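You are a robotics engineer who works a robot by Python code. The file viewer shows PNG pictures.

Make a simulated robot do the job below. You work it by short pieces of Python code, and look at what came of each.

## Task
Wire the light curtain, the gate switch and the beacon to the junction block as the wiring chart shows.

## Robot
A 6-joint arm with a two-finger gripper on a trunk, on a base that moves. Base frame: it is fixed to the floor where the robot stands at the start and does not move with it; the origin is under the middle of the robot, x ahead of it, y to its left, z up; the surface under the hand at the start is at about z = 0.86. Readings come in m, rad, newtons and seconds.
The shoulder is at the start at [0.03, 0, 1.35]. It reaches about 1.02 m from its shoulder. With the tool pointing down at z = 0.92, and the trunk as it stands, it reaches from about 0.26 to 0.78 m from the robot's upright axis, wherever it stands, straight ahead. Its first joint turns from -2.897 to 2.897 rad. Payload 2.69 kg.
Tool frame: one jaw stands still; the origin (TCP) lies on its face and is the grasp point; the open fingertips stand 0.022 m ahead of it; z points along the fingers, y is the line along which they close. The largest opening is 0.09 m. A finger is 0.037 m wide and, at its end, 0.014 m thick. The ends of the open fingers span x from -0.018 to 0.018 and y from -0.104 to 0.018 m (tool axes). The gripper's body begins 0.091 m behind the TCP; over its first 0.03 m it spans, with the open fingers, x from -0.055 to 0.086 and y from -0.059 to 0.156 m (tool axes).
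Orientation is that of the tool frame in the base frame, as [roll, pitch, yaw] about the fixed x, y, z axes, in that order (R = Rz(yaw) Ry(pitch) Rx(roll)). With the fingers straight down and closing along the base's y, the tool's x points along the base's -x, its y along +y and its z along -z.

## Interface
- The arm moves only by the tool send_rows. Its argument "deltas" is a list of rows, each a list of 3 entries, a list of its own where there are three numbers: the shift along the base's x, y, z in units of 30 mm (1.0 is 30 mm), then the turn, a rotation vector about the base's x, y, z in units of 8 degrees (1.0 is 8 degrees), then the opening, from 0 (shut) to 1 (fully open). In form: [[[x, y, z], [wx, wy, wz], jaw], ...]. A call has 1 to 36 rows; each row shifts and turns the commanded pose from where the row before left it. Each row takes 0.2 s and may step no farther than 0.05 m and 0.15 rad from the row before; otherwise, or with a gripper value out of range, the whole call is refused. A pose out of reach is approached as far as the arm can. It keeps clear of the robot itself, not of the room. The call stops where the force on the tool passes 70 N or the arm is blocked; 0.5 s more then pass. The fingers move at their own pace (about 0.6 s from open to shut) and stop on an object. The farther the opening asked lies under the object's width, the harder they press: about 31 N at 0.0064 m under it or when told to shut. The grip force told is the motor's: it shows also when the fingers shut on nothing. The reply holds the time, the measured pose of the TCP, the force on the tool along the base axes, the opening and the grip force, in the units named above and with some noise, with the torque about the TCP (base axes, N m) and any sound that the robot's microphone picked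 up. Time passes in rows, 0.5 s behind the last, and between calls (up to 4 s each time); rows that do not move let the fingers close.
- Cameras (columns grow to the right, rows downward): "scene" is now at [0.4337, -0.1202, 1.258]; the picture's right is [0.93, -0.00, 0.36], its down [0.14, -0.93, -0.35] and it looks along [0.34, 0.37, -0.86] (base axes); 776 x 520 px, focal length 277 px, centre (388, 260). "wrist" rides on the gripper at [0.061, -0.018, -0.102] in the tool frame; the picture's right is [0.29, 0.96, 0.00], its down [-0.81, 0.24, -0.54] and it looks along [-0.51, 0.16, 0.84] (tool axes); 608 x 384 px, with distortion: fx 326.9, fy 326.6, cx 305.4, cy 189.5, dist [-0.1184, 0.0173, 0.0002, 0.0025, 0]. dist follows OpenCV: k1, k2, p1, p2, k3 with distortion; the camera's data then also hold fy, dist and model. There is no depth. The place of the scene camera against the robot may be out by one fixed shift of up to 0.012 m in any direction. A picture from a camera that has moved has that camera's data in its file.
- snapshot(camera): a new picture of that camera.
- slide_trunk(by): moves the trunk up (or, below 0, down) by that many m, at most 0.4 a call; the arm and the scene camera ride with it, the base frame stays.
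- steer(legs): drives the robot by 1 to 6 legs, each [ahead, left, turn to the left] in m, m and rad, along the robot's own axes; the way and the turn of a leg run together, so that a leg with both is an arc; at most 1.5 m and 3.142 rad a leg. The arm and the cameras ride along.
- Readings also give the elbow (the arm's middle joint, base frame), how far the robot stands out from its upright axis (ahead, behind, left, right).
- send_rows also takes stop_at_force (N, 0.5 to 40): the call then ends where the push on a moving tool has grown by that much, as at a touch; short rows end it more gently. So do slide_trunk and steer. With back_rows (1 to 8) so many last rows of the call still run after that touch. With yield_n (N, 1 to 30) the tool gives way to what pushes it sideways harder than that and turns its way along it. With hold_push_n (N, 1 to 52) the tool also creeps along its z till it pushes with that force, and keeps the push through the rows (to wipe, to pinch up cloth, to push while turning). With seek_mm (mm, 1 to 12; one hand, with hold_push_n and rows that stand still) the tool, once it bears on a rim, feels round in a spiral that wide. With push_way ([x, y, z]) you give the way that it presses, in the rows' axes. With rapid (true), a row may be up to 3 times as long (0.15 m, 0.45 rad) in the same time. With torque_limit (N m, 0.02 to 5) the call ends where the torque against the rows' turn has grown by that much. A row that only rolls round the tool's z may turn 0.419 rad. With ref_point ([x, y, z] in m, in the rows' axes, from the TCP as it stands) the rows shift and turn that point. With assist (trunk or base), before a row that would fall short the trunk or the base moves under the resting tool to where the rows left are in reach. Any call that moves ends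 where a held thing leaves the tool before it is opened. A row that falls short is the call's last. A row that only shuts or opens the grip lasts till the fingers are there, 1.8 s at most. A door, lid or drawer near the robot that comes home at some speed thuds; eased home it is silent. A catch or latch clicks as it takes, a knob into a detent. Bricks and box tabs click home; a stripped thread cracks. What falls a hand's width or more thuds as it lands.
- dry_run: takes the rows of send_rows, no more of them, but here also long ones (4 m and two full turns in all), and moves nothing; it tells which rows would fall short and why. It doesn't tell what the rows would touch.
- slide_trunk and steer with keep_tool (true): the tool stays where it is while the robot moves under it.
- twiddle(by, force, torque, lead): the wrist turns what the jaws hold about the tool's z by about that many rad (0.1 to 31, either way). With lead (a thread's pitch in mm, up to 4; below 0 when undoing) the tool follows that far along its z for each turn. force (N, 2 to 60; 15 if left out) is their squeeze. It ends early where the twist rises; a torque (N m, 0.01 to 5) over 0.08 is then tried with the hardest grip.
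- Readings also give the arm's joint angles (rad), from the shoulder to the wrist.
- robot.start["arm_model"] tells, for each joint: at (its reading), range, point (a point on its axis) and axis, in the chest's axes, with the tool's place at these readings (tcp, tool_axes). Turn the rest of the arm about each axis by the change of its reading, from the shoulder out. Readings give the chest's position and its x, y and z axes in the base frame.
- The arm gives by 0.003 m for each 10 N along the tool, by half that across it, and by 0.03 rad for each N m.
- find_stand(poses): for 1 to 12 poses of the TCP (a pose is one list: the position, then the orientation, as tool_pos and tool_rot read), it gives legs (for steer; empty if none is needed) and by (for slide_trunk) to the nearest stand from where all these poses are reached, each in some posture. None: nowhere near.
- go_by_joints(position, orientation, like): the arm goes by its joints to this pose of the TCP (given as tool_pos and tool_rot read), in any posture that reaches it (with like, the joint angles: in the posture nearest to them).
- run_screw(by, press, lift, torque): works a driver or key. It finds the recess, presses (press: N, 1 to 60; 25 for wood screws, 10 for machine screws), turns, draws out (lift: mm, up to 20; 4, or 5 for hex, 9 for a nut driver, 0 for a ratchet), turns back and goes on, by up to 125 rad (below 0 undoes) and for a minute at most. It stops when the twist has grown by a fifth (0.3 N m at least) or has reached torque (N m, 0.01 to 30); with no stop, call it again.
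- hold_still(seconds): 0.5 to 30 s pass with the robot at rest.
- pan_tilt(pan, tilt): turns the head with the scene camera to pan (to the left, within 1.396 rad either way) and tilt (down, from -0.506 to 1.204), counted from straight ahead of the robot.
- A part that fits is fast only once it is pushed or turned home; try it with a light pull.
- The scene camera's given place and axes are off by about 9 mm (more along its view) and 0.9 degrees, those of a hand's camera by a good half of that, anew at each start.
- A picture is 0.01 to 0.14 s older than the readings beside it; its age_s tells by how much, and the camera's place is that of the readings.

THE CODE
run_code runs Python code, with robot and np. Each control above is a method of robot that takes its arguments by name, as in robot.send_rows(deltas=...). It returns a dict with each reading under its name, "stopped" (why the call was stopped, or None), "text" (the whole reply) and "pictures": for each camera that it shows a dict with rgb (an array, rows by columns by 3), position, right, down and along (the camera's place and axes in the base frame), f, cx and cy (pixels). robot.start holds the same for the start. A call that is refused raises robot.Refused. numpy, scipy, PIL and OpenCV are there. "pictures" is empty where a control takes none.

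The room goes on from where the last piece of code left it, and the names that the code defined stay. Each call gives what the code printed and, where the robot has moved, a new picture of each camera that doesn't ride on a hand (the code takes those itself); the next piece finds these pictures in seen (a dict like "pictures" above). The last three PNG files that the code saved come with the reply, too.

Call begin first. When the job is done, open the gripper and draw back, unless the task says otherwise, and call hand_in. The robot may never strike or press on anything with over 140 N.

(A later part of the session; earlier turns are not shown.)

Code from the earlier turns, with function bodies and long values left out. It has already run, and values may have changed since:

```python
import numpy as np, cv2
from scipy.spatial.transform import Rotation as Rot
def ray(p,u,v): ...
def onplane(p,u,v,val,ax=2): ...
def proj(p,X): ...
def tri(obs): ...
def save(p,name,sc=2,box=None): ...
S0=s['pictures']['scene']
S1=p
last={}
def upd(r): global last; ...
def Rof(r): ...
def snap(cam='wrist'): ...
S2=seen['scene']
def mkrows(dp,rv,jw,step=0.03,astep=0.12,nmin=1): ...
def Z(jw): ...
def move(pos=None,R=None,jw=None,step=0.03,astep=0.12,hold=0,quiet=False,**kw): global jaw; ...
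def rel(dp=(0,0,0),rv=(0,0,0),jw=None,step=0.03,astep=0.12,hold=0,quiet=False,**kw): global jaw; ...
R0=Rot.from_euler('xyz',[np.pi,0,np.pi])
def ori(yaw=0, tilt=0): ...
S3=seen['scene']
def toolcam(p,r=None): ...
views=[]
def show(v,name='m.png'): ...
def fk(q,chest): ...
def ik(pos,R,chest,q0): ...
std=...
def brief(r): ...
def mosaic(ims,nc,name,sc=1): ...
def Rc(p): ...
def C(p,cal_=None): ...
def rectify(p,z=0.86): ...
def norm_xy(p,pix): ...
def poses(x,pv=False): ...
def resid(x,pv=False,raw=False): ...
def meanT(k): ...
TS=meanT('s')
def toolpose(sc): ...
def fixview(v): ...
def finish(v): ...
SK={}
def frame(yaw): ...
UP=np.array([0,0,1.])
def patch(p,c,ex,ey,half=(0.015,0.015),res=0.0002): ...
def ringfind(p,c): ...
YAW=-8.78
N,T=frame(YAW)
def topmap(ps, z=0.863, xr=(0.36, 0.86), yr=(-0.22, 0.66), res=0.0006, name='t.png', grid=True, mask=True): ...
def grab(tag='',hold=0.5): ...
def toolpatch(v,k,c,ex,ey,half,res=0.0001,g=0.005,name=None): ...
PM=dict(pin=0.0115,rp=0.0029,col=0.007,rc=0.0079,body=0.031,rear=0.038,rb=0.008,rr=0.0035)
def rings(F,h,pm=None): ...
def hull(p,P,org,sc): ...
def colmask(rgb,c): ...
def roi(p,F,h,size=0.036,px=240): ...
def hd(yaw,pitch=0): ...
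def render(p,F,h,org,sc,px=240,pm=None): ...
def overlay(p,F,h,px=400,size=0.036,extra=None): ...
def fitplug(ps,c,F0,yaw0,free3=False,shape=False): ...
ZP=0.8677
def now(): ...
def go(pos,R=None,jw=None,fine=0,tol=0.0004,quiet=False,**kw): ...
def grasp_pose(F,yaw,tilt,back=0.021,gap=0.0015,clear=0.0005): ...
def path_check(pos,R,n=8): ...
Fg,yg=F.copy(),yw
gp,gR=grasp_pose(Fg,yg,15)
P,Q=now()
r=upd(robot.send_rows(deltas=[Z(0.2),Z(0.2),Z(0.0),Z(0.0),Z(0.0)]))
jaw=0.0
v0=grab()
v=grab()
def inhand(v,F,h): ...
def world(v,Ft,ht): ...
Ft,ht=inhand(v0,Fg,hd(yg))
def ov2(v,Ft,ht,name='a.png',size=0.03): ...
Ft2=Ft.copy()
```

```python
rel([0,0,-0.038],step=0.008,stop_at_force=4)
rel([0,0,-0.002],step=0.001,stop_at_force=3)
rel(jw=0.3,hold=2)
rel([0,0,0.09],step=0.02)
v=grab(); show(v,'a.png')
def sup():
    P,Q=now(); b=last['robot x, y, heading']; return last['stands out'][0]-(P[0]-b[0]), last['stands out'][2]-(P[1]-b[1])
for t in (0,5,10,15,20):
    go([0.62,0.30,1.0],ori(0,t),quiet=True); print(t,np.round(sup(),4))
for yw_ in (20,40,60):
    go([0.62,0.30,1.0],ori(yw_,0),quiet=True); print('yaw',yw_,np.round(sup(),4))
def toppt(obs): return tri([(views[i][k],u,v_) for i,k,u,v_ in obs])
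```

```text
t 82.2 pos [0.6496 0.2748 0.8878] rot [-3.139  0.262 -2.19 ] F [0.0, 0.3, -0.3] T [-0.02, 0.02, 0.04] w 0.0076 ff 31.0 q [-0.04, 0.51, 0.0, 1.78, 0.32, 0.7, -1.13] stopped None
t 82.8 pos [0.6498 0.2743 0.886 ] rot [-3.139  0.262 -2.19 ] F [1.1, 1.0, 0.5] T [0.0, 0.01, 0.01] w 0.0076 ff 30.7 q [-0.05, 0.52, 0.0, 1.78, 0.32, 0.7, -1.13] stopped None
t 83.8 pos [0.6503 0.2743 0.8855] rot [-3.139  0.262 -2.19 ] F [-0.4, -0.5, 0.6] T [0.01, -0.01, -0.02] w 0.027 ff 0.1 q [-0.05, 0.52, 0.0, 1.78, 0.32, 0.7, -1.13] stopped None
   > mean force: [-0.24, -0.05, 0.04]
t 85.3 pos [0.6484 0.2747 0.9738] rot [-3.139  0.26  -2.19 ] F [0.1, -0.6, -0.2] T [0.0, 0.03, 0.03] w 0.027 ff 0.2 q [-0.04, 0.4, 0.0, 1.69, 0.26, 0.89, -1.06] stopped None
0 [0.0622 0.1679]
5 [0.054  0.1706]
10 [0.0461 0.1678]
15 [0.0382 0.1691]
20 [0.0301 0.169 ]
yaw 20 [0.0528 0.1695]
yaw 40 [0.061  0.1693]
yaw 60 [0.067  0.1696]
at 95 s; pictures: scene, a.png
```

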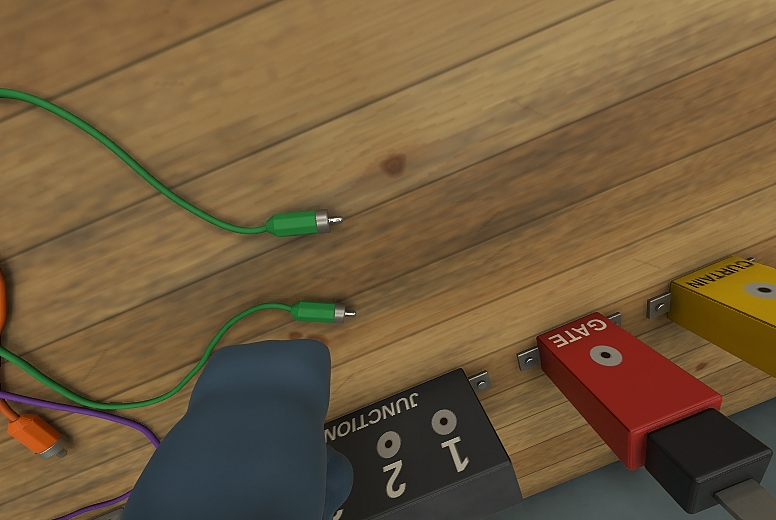

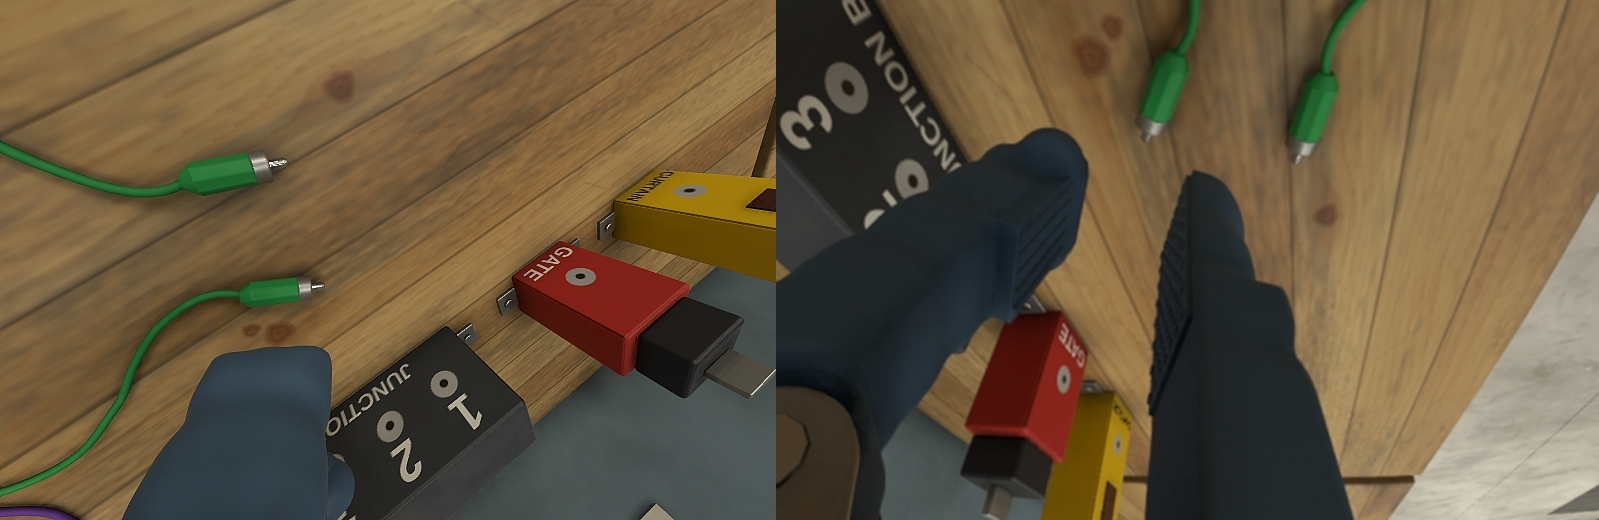

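```python
a=toolpatch(views[16],'W',(0.018,-0.015,0.0),(0,-1,0),(0,0,1),(0.035,0.035),res=0.0001)
b=toolpatch(views[15],'W',(0.018,-0.015,0.0),(0,-1,0),(0,0,1),(0.035,0.035),res=0.0001)
mosaic([cv2.convertScaleAbs(i,alpha=2.2) for i in (a,b)],2,'a.png')
def facemap(p,tc,zc,half,n=0.7365,res=0.0005):
    c=N*n+T*tc+UP*zc; im=patch(p,c,-T,-UP,half,res).copy()
    for z in np.arange(np.ceil((zc-half[1])/0.02)*0.02,zc+half[1],0.02):
        j=int((zc+half[1]-z)/res); cv2.line(im,(0,j),(im.shape[1],j),(255,255,255),1) if abs(round(z/0.1)*0.1-z)<1e-6 else None; cv2.putText(im,'%.2f'%z,(2,j+4),0,0.4,(255,255,255),1)
    return im
S3c=C(S3);S2c=C(S2)
print('gate t',SK['gate']@T,'cur t',SK['cur']@T,'bea t',SK['bea']@T)
mosaic([facemap(S3c,0.64,1.02,(0.15,0.18)),facemap(S2c,0.64,1.02,(0.15,0.18))],2,'b.png')
S0c=C(S0);S1c=C(S1)
X,e=tri([(S0c,661,308),(S1c,425,290),(views[0]['S'],0,0)][:2]); print('beacon top',X,X@N,X@T,e)
```

```text
gate t 0.5735525193850066 cur t 0.7133939442629668 bea t 0.058362640728236985
beacon top [ 0.7551 -0.0622  1.1259] 0.755756911898665 0.0537805098448272 [np.float64(0.0005796183026486139), np.float64(0.0005796183026486362)]
at 95 s; pictures: a.png, b.png
```

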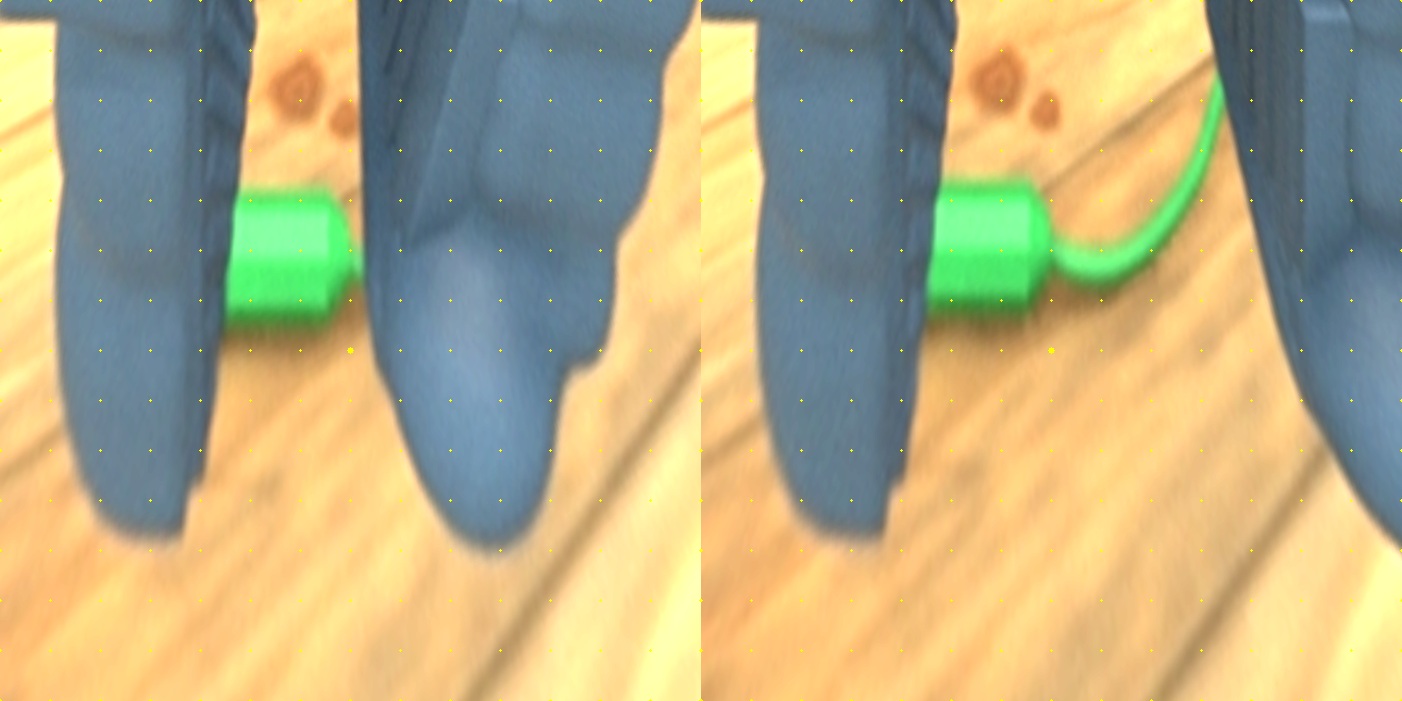

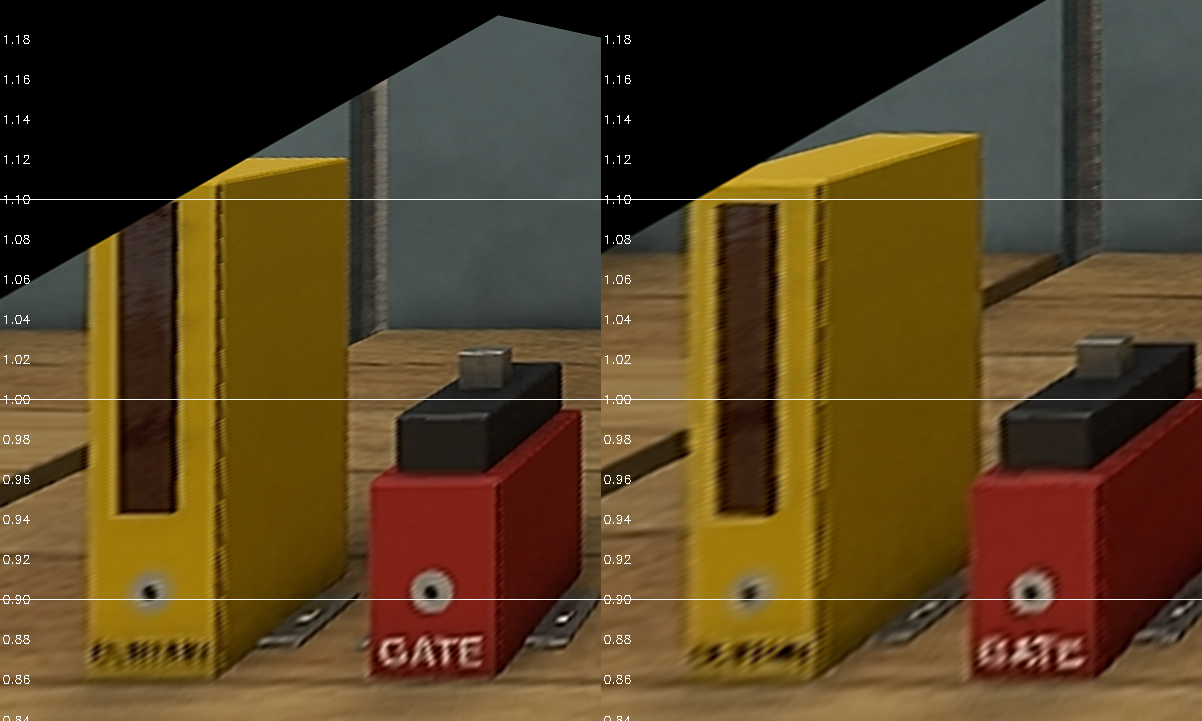

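```python
def pick(c,F0,yaw0,tilt=0,back=0.021,hover=0.035,opening=0.28,fit=True,R_first=True):
    """hover, refit, return grasp pose"""
    F0=np.array([F0[0],F0[1],ZP]); gp,gR=grasp_pose(F0,yaw0,tilt,back)
    go(gp+[0,0,0.06],gR,jw=opening,quiet=True)
    v=grab()
    F,yw,h=fitplug([v['S'],v['W']],c,F0,yaw0)
    print('fit',F,yw)
    mosaic([overlay(v['S'],F,h),overlay(v['W'],F,h)],2,'fit.png')
    return F,yw
def descend(F,yw,tilt=0,back=0.021,gap=0.0012,roll=0):
    gp,gR=grasp_pose(F,yw,tilt,back,gap)
    go(gp+[0,0,0.022],gR,fine=1,quiet=True,stop_at_force=6)
    go(gp+[0,0,0.004],gR,fine=1,stop_at_force=4)
    r=rel([0,0,-0.008],step=0.001,stop_at_force=3,quiet=True)
    P,Q=now(); print('touch' if r['stopped'] else 'no touch',(P-gp)*1000)
    return gp,gR
def shut():
    global jaw
    r=upd(robot.send_rows(deltas=[Z(0.2),Z(0.2),Z(0.0),Z(0.0),Z(0.0)])); jaw=0.0; brief(r)
Fg,yg=pick('g',Fg,52)
gp,gR=descend(Fg,yg)
shut()
v0=grab()
rel([0,0,0.03],step=0.01)
v=grab(); show(v,'b.png')
Ft,ht=inhand(v0,Fg,hd(yg)); print(Ft,ht)
_=ov2(v,Ft,ht,'a.png')
```

```text
fit [0.6755 0.289  0.8677] 49.648233283138126
t 101.4 pos [0.6561 0.2784 0.8865] rot [-3.135 -0.002 -2.279] F [-0.2, 0.1, -0.4] T [-0.01, 0.01, 0.0] w 0.0252 ff 0.1 q [-0.14, 0.6, 0.0, 1.61, -0.01, 0.93, -0.72] stopped None
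   err mm [-0.2  0.2 -0.4] deg [-0.25 -0.21 -0.12]
touch [ 0.143  -0.7158 -0.1928]
t 104.9 pos [0.6571 0.2797 0.8824] rot [-3.137 -0.002 -2.278] F [-0.2, 0.7, 0.7] T [0.03, -0.01, -0.01] w 0.0114 ff 30.9 q [-0.13, 0.6, 0.0, 1.61, -0.01, 0.93, -0.73] stopped None
   > mean force: [0.08, -0.28, 1.13]
t 106.4 pos [0.6548 0.2778 0.9128] rot [-3.137 -0.002 -2.278] F [0.0, -0.3, -1.4] T [0.0, -0.01, 0.01] w 0.0114 ff 31.1 q [-0.13, 0.57, 0.0, 1.58, -0.01, 0.99, -0.73] stopped None
[-0.0209 -0.0082  0.0146] [-1.      0.0018 -0.0022]
at 107 s; pictures: scene, fit.png, b.png, a.png
```

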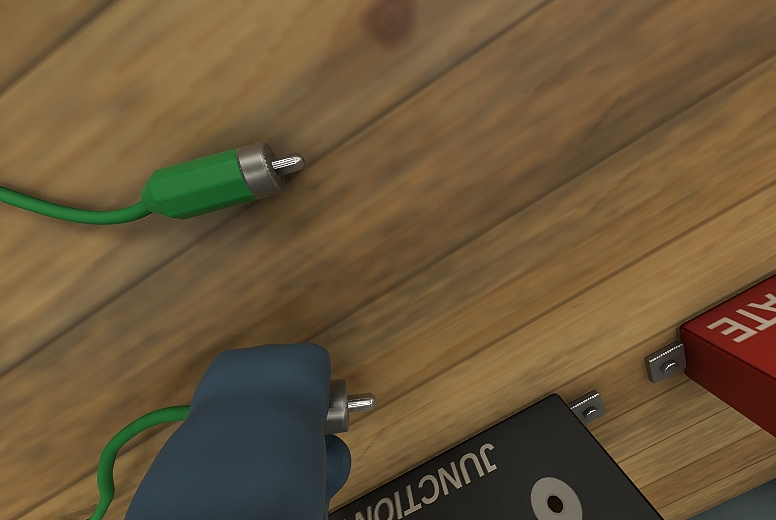

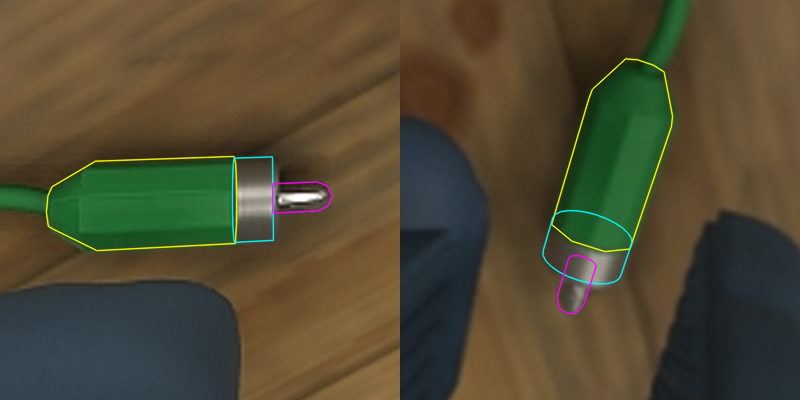

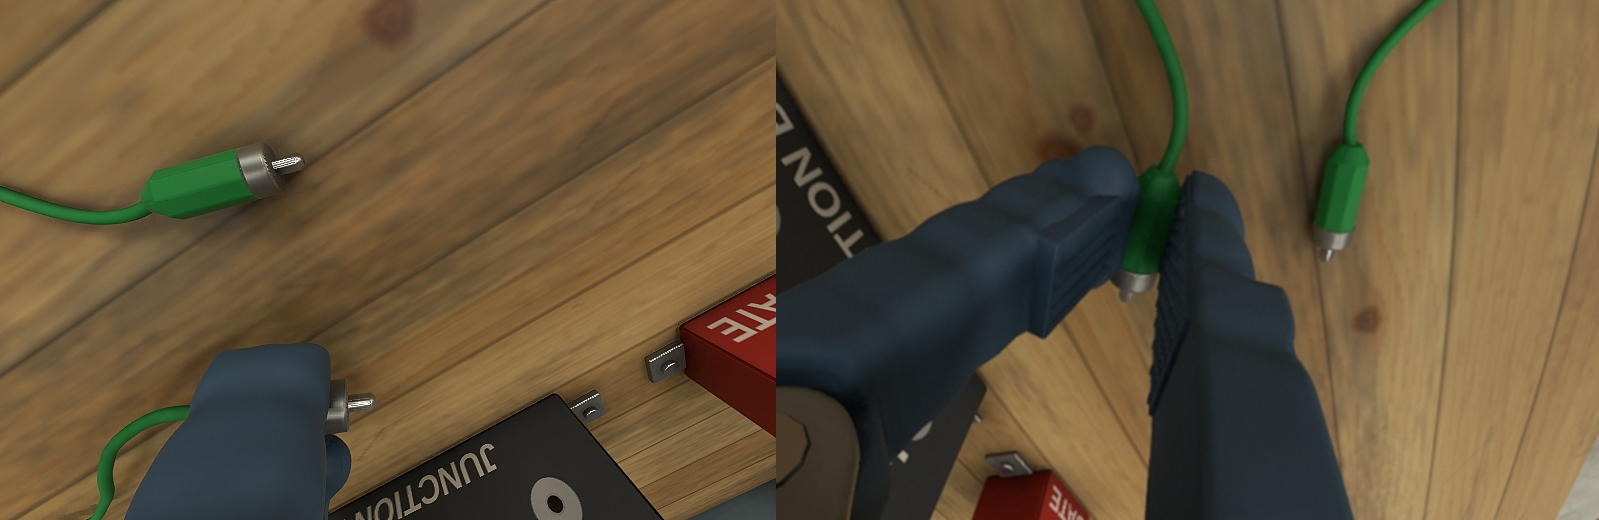

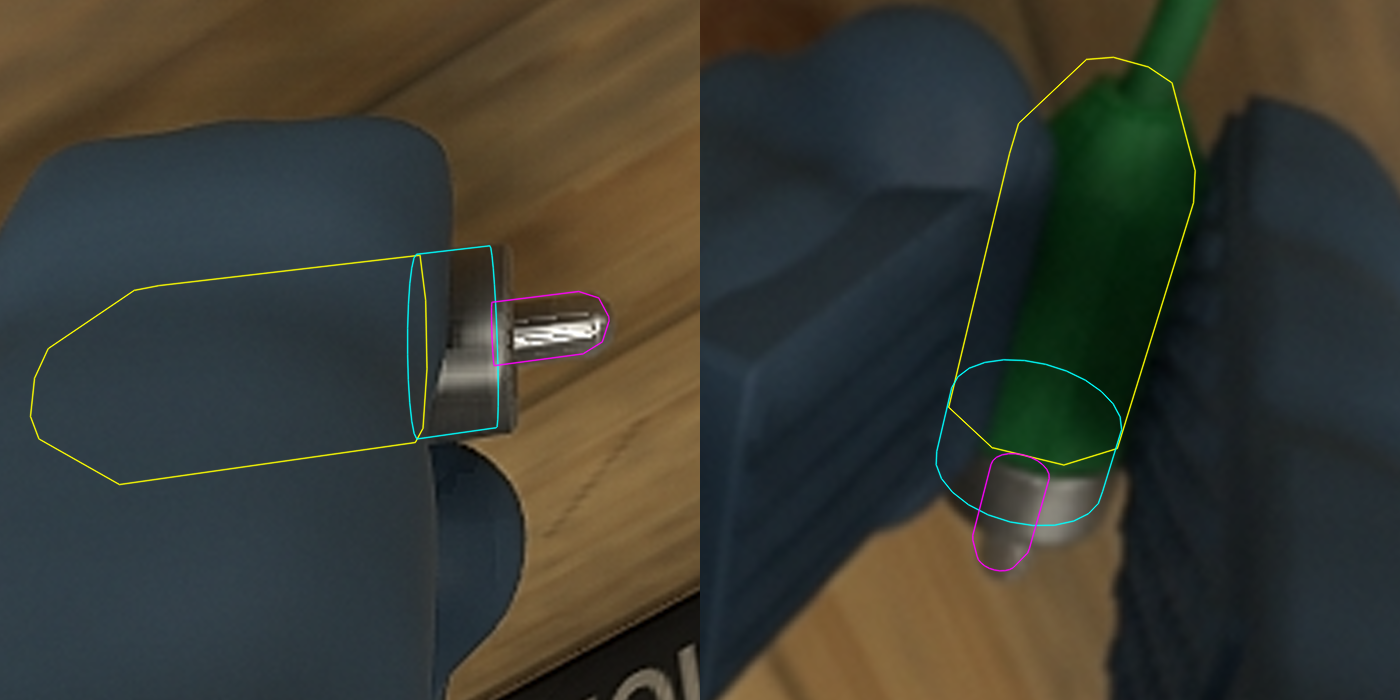

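```python
PM.update(pin=0.010,col=0.008,body=0.0325,rear=0.0395)
Ft=np.array([-0.0222,-0.0076,0.0140]); ht=np.array([-1.,0,0])
def hand_for(Fw,Ft,ht,roll=0,hw=None):
    hw=N if hw is None else hw
    R=Rot.from_euler('z',np.degrees(np.arctan2(hw[1],hw[0])),degrees=True)*R0
    a=R.apply(ht); ax=np.cross(a,hw); 
    if np.linalg.norm(ax)>1e-9: R=Rot.from_rotvec(ax/np.linalg.norm(ax)*np.arctan2(np.linalg.norm(ax),a@hw))*R
    R=Rot.from_rotvec(hw*np.radians(roll))*R
    return Fw-R.apply(Ft),R
def circ(c,r,n=32):
    a=np.arange(n)*2*np.pi/n; return c+r*(np.outer(np.cos(a),T)+np.outer(np.sin(a),UP))
def ov3(v,Ft,ht,sk,name='a.png',size=0.034):
    F_,h_=world(v,Ft,ht); ims=[]
    for k in 'SW':
        p=v[k]; im,org,sc=roi(p,F_+0.018*h_,h_,size,760); im=cv2.convertScaleAbs(im,alpha=1.4)
        for P,col in zip(rings(F_,h_)[:3],[(255,255,0),(0,255,255),(255,0,255)]): cv2.polylines(im,[hull(p,P,org,sc)],True,col,1,cv2.LINE_AA,4)
        if sk is not None:
            for r_ in (0.0033,0.0108): cv2.polylines(im,[hull(p,circ(sk,r_),org,sc)],True,(255,0,0),1,cv2.LINE_AA,4)
        ims.append(im)
    mosaic(ims,2,name)
    if sk is not None:
        d=F_+h_*PM['pin']-sk; print('tip-socket n,t,z mm',(np.array([d@N,d@T,d[2]])*1000).round(2),'axis err deg',np.degrees([h_@T,h_[2]]).round(2))
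sk=SK['p3']
p_,R_=hand_for(sk-0.06*N+0.015*UP,Ft,ht); go(p_,R_,step=0.02,astep=0.1,stop_at_force=8)
p_,R_=hand_for(sk-0.018*N,Ft,ht); go(p_,R_,fine=2,step=0.01,stop_at_force=5)
v=grab(); show(v,'b.png'); ov3(v,Ft,ht,sk)
```

```text
t 110.0 pos [0.6968 0.233  0.9331] rot [-3.138  0.004  2.997] F [0.4, 0.0, -0.2] T [0.0, 0.02, 0.01] w 0.0114 ff 31.0 q [-0.05, 0.63, 0.0, 1.41, -0.0, 1.1, 0.2] stopped None
   err mm [-0.2  0.1 -0.2] deg [-0.21 -0.2   0.38]
t 113.5 pos [0.7384 0.2252 0.9185] rot [ 3.137 -0.002  2.987] F [-0.5, 0.7, -0.5] T [0.0, 0.03, 0.0] w 0.0114 ff 30.8 q [-0.04, 0.75, 0.0, 1.23, 0.0, 1.16, 0.19] stopped None
   err mm [-0.1  0.1 -0.5] deg [0.26 0.06 0.01]
tip-socket n,t,z mm [-8.17  0.27 -0.67] axis err deg [-0.   -0.11]
at 114 s; pictures: scene, b.png, a.png
```

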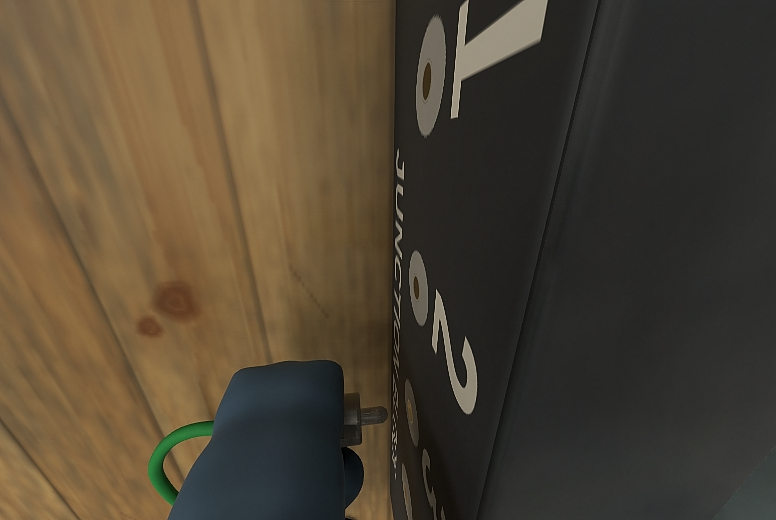

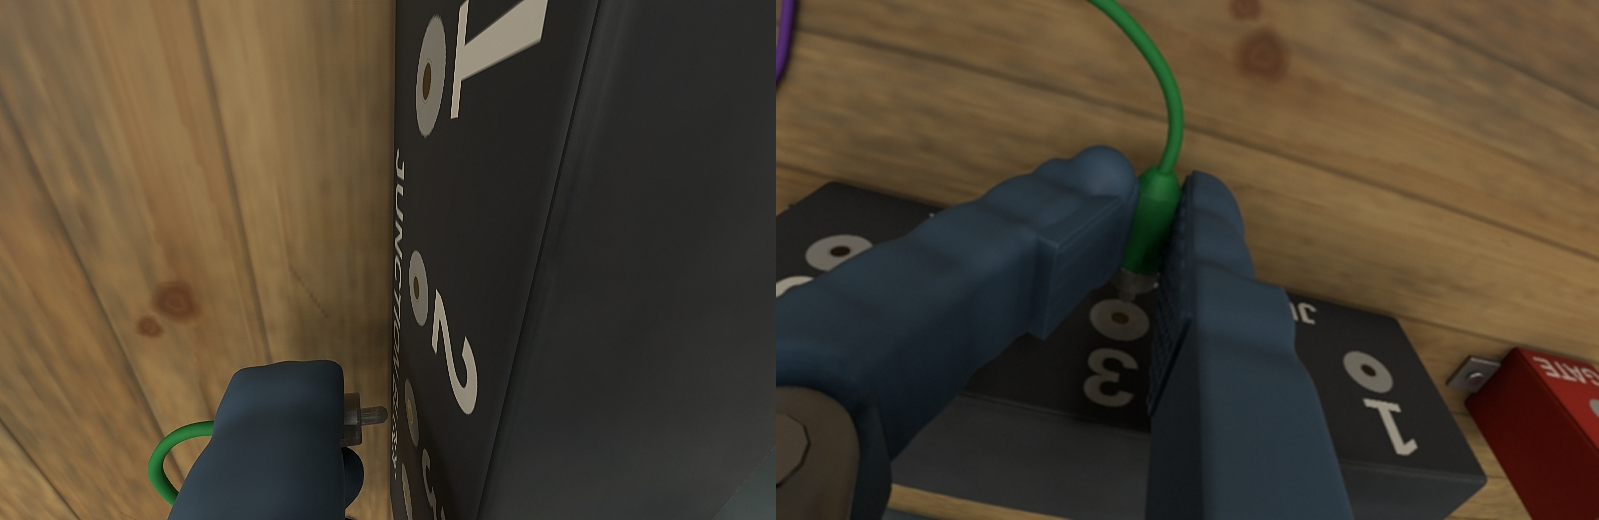

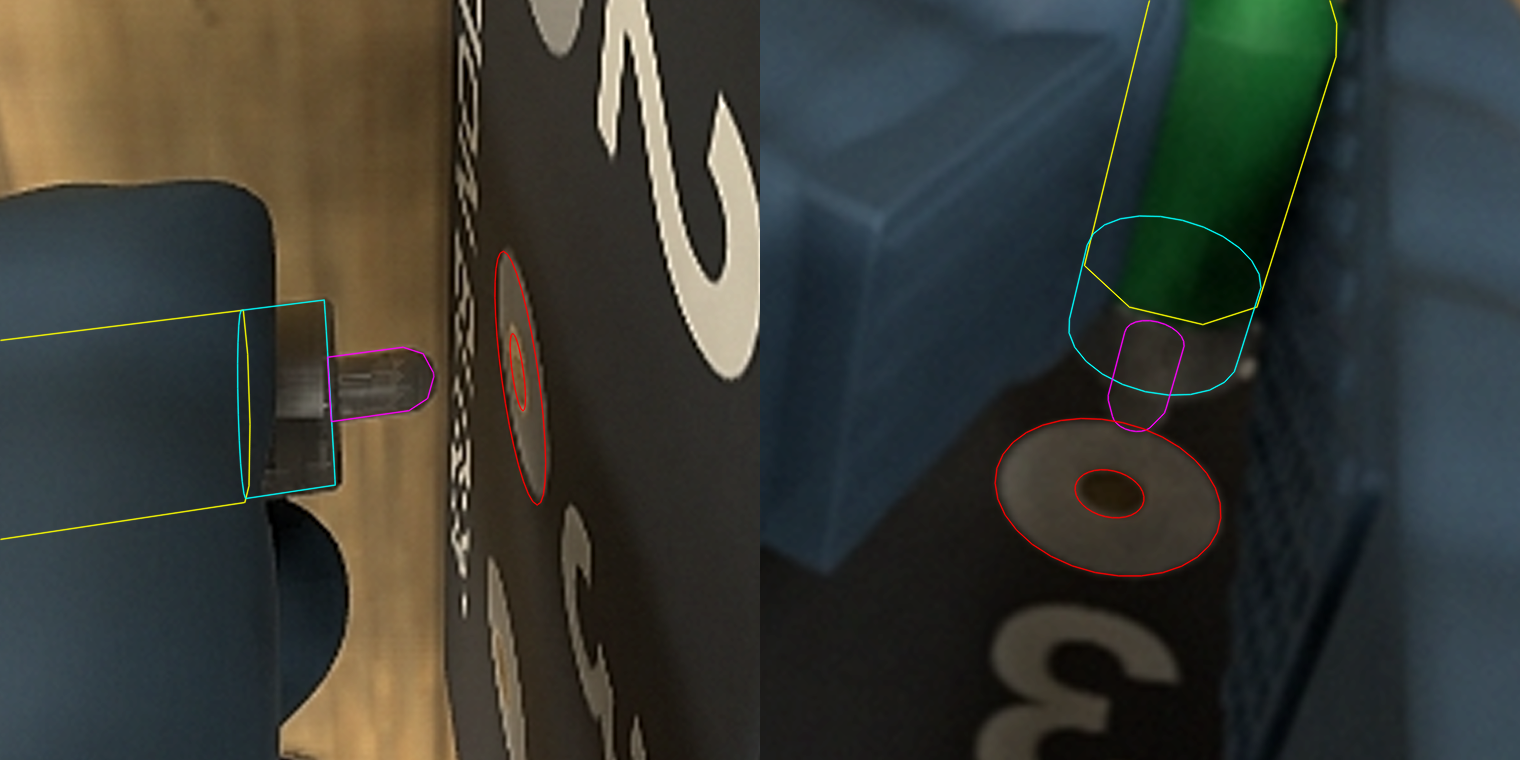

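```python
def state(sk):
    P,Q=now(); F_=P+Q.apply(Ft); h_=Q.apply(ht); d=F_+h_*PM['pin']-sk
    return np.array([d@N,d@T,d[2]])
def meanF(r):
    for l in r['text'].split('\n'):
        if l.startswith('mean force'): return np.array(eval(l.split(':')[1]))
    return np.array(r['wrist_force'])
def log(r,sk):
    f=meanF(r); ex=[l for l in r['text'].split('\n') if not l.startswith(std+('mean force',))]
    print('tip',(state(sk)*1000).round(1),'F ntz',np.array([f@N,f@T,f[2]]).round(1),'w',r['grip_width'],ex)
def approach(sk,dist=0.0015):
    for i in range(3):
        d=state(sk); e=N*(-dist-d[0])-T*d[1]-UP*d[2]
        if np.linalg.norm(e)<0.0003: break
        r=rel(e,step=0.003,hold=2,quiet=True,stop_at_force=4); log(r,sk)
        if r['stopped']: break
approach(sk)
for i in range(6):
    r=rel(N*0.002,step=0.001,hold=3,quiet=True,stop_at_force=10); log(r,sk)
    if r['stopped']: break
v=grab(); ov3(v,Ft,ht,sk)
```

```text
tip [-1.7  0.3  0.8] F ntz [-0.   0.1 -0. ] w 0.0114 []
tip [-1.6  0.2 -0.9] F ntz [ 0.5  0.1 -0.4] w 0.0114 []
tip [-1.5 -0.3  0.4] F ntz [ 0.  -0.3 -0.2] w 0.0114 []
tip [ 0.2  0.  -0.5] F ntz [-0.1  1.5 -1.6] w 0.0114 []
tip [ 0.9 -0.  -0.3] F ntz [-2.7  1.9 -2.9] w 0.0114 []
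tip [ 2.7  0.1 -0.5] F ntz [-5.   2.1 -2.7] w 0.0114 []
tip [ 4.2  0.1 -0.5] F ntz [-7.6  1.8 -2.6] w 0.0114 []
tip [ 5.4  0.1 -0.4] F ntz [-11.2   1.8  -1.1] w 0.0114 []
tip [ 8.   0.1 -0.5] F ntz [-9.2  1.7 -2.5] w 0.0114 []
tip-socket n,t,z mm [ 8.    0.08 -0.47] axis err deg [-0.02 -0.69]
at 126 s; pictures: scene, a.png
```

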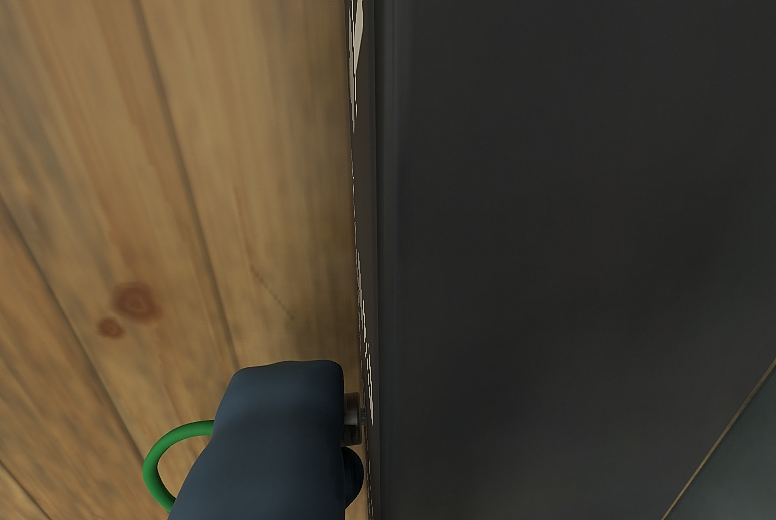

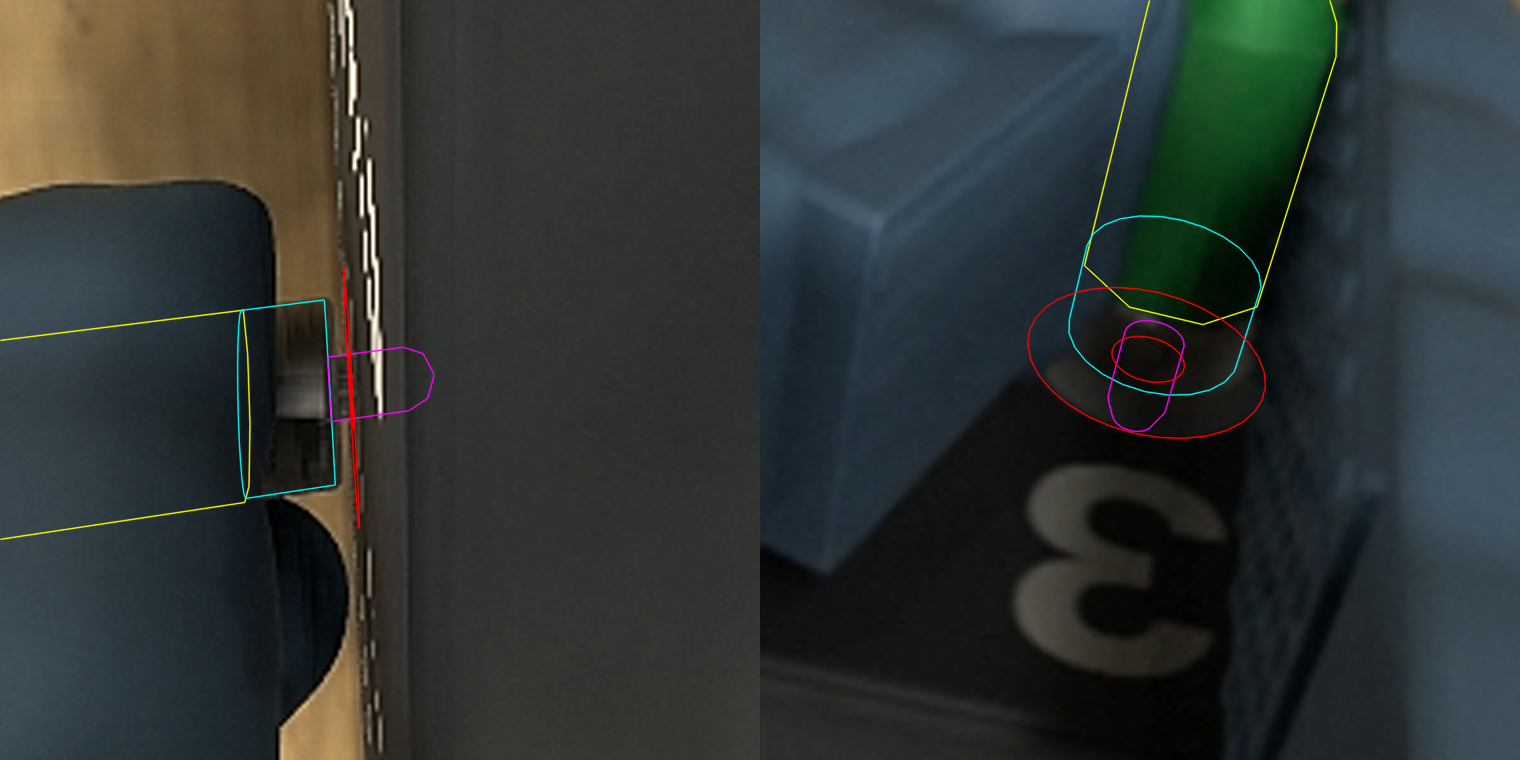

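```python
for i in range(6):
    r=rel(N*0.001+(-UP*0.0004+T*0.0003 if i==0 else 0),step=0.001,hold=3,quiet=True); log(r,sk)
    if r['stopped'] or meanF(r)@N<-20: break
v=grab(); ov3(v,Ft,ht,None)
```

```text
tip [ 9.6  0.1 -0.4] F ntz [-9.4  0.2 -0.2] w 0.0114 ['heard: snap']
tip [ 9.6  0.1 -0.5] F ntz [-13.4   1.5   0.3] w 0.0114 []
tip [ 9.6  0.1 -0.5] F ntz [-16.8   1.3   0.5] w 0.0114 []
tip [ 9.6  0.1 -0.5] F ntz [-19.9   1.4   0.6] w 0.0114 []
tip [ 9.6  0.1 -0.5] F ntz [-23.2   1.    1.1] w 0.0114 []
at 132 s; pictures: scene, a.png
```

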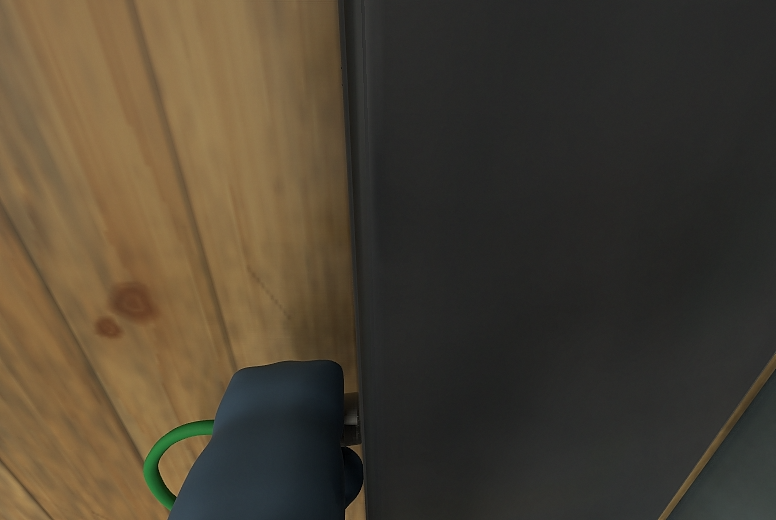

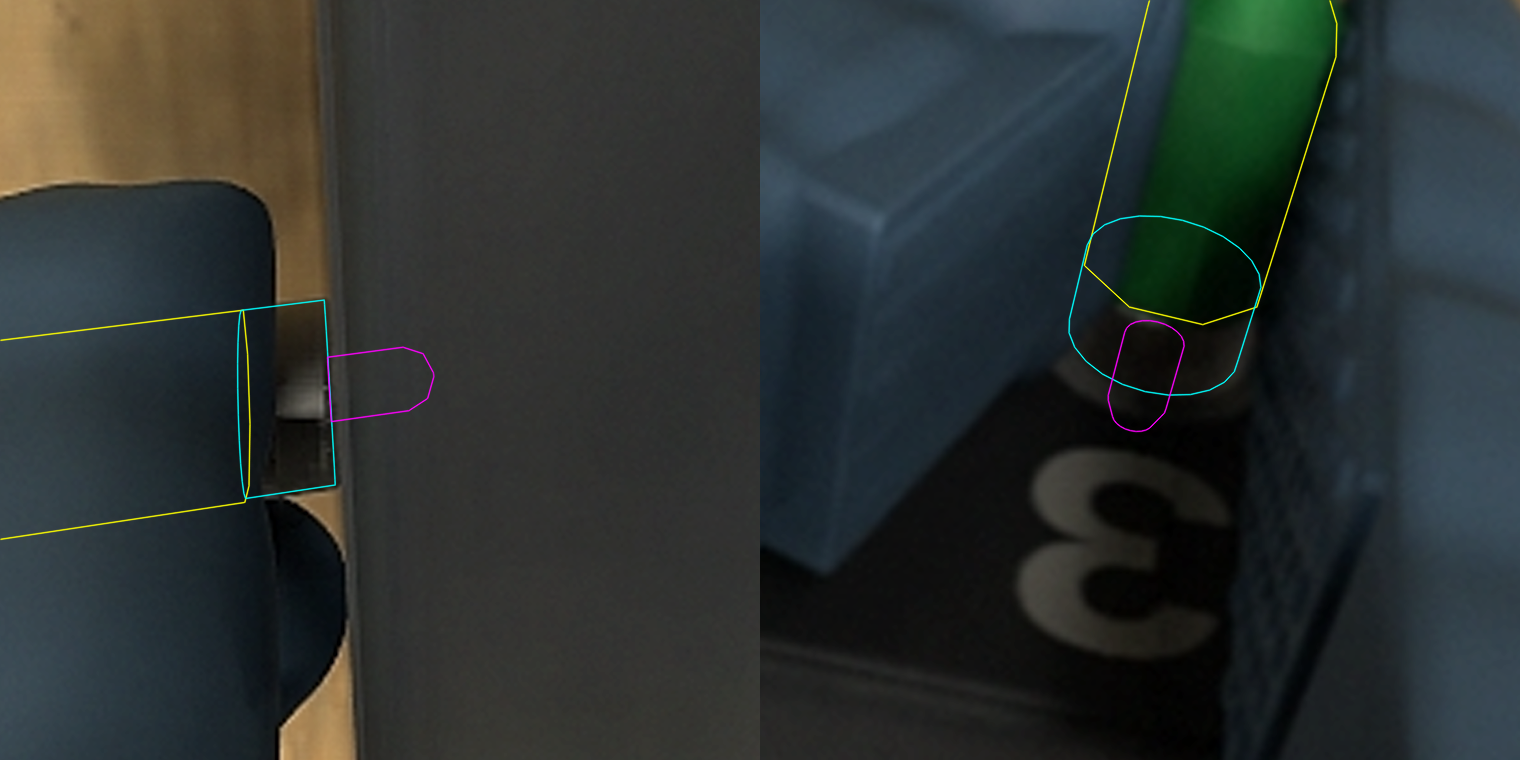

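```python
def unload(sk,target=0.0,n=8):
    for i in range(n):
        r=upd(robot.hold_still(seconds=0.6)); f=meanF(r); e=f-N*target
        if abs(e@N)<1.0 and abs(e@T)<1.5 and abs(e[2])<1.5: break
        d=N*(e@N)*0.00026+(T*(e@T)+UP*e[2])*0.00015
        rel(d,step=0.002,quiet=True)
    log(r,sk)
def pulltest(sk):
    unload(sk); a=state(sk)[0]
    unload(sk,-3.5); b=state(sk)[0]
    print('moved under light pull (mm)',round((b-a)*1000,2))
    unload(sk)
# target is the force on the tool along N: a pull back gives a force toward the socket (+N)
def pulltest(sk):
    unload(sk); a=state(sk)[0]
    unload(sk,3.5); b=state(sk)[0]
    print('moved under light pull (mm)',round((b-a)*1000,2))
    unload(sk)
def release(open_=0.26,up=0.07,back=0.004):
    rel(jw=open_,hold=2,quiet=True)
    rel(T*0.002-N*back,quiet=True,stop_at_force=4)
    r=rel(UP*up-N*0.01,step=0.01,stop_at_force=4)
pulltest(sk)
release()
go([0.62,0.22,1.02],ori(YAW,10),step=0.03)
v=grab(); show(v,'a.png')
```

```text
tip [ 9.5  0.  -0.4] F ntz [ 0.2 -1.  -1.4] w 0.0114 []
tip [ 9.5  0.1 -0.4] F ntz [ 2.8 -1.3 -0.1] w 0.0114 []
moved under light pull (mm) -0.02
tip [ 9.5  0.  -0.4] F ntz [-0.8 -1.4  0.7] w 0.0114 []
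t 149.3 pos [0.7424 0.227  0.9886] rot [ 3.138 -0.003  2.987] F [-0.3, 0.2, -0.4] T [0.02, -0.02, 0.03] w 0.0235 ff 0.1 q [-0.04, 0.72, 0.0, 1.09, 0.0, 1.33, 0.19] stopped None
t 150.8 pos [0.6208 0.2172 1.0195] rot [3.141 0.182 2.987] F [0.2, 0.4, -0.4] T [0.02, -0.05, 0.02] w 0.0235 ff 0.1 q [-0.05, 0.28, 0.0, 1.73, -0.04, 0.95, 0.22] stopped None
   err mm [ 0.7 -2.4  1.5] deg [-0.07 -0.39  0.01]
at 151 s; pictures: scene, a.png
```

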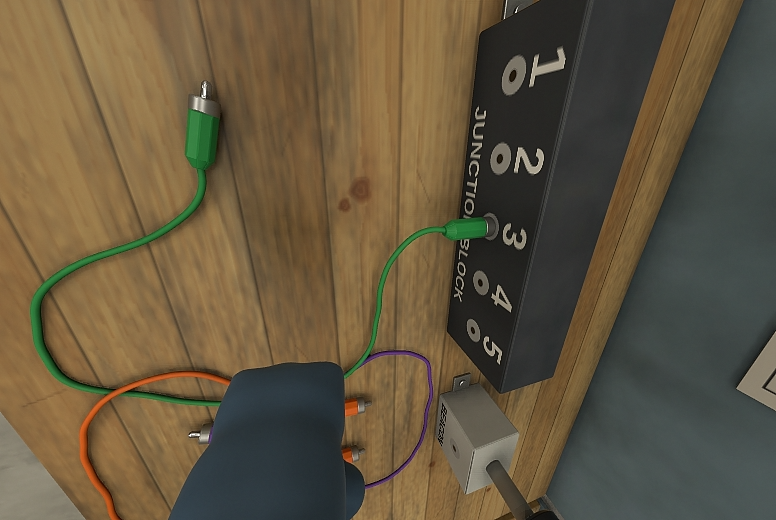

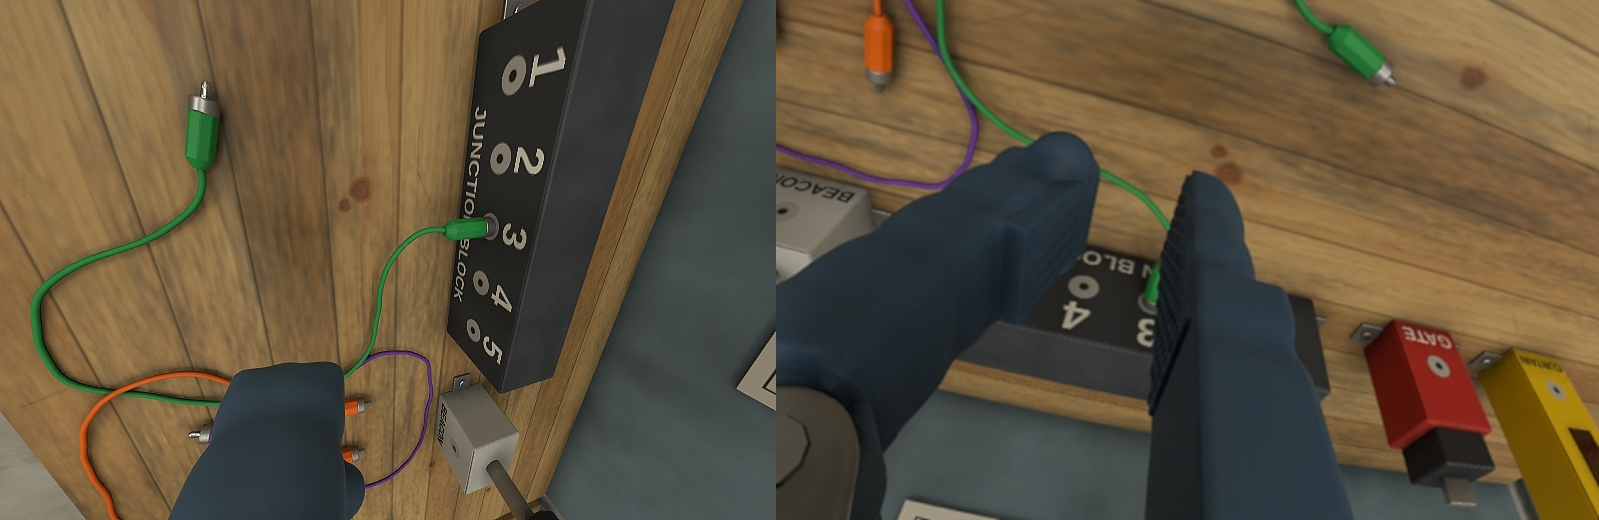

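```python
go([0.62,0.22,1.05],ori(0,0),quiet=True,jw=0.13)
S_before=snap('scene'); Pb,Qb=now()
def sup2():
    b=last['robot x, y, heading']; return round(last['stands out'][0]-(last['tool_pos'][0]-b[0]),4)
for pan in (0.0,0.3,0.6,1.0):
    upd(robot.pan_tilt(pan=pan,tilt=0.4)); print('pan',pan,last['stands out'][0]-(Pb[0]-last['robot x, y, heading'][0]))
for t in (3,6,9,12,16,0):
    move([0.62,0.22,1.05],ori(0,t),quiet=True); print(t,np.degrees(last['tool_rot'][1]).round(1),sup2())
for yw_ in (-30,-15,15,30,0):
    move([0.62,0.22,1.05],ori(yw_,0),quiet=True); print('yaw',yw_,sup2())
upd(robot.pan_tilt(pan=-0.15,tilt=0.4)); print(last['head pan, tilt'])
P,Q=now(); print(P-np.array(last['tool_pos']),(Q*Rof(last).inv()).as_rotvec())
```

```text
pan 0.0 0.04973102401156615
pan 0.3 0.04873102401156615
pan 0.6 0.04873102401156615
pan 1.0 0.04873102401156615
3 3.2 0.0439
6 5.5 0.0399
9 9.6 0.0338
12 12.1 0.0288
16 15.7 0.0256
0 0.2 0.049
yaw -30 0.0623
yaw -15 0.0529
yaw 15 0.0519
yaw 30 0.0542
yaw 0 0.05
[-0.148, 0.4]
[-0.0003  0.0002 -0.0006] [ 0.0012  0.003  -0.0012]
at 169 s; pictures: scene
```

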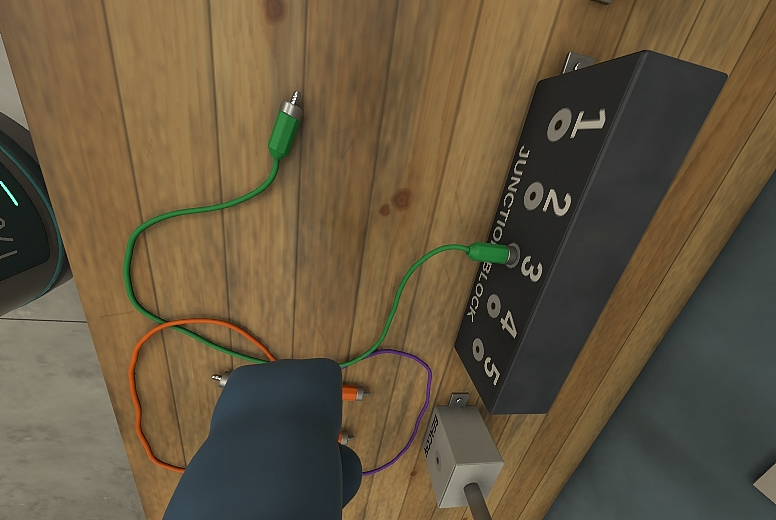

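```python
TS0=TS; PIV=np.array([0,0.089,-0.163])
def sethead():
    global TS
    d=last['head pan, tilt'][0]+0.152; Ry=Rot.from_rotvec([0,d,0])
    TS=(PIV+Ry.apply(TS0[0]-PIV),Ry*TS0[1])
sethead(); P,Q=now(); print(P-np.array(last['tool_pos']),(Q*Rof(last).inv()).as_rotvec())
def cyl(n,t,r,z0,z1):
    a=np.arange(48)*2*np.pi/48; c=N*n+T*t+r*(np.outer(np.cos(a),N)+np.outer(np.sin(a),T))
    return np.vstack([c+UP*z0,c+UP*z1])
go([0.58,0.05,1.04],ori(YAW,10),quiet=True,jw=0.28); va=grab()
go([0.60,-0.10,1.04],ori(25,10),quiet=True); vb=grab()
go([0.50,-0.10,1.06],ori(0,0),quiet=True); vc=grab()
def drawc(p,n,r):
    im=p['rgb'].copy(); im=cv2.resize(im,None,fx=1.5,fy=1.5,interpolation=cv2.INTER_CUBIC)
    cv2.polylines(im,[hull(p,cyl(n,SK['bea']@T,r,0.985,1.135),np.zeros(2),1.5)],True,(0,255,255),1,cv2.LINE_AA,4); return im
mosaic([drawc(v_['S'],0.7665,0.024)[:,500:] for v_ in (va,vb)],2,'a.png')
topmap([va['S'],vb['S'],vc['S'],views[-4]['S']],xr=(0.36,0.82),yr=(-0.22,0.40),res=0.0005,name='b.png');
```

```text
[ 0.0003  0.0002 -0.0006] [ 0.0013 -0.001  -0.0011]
at 175 s; pictures: scene, a.png, b.png
```

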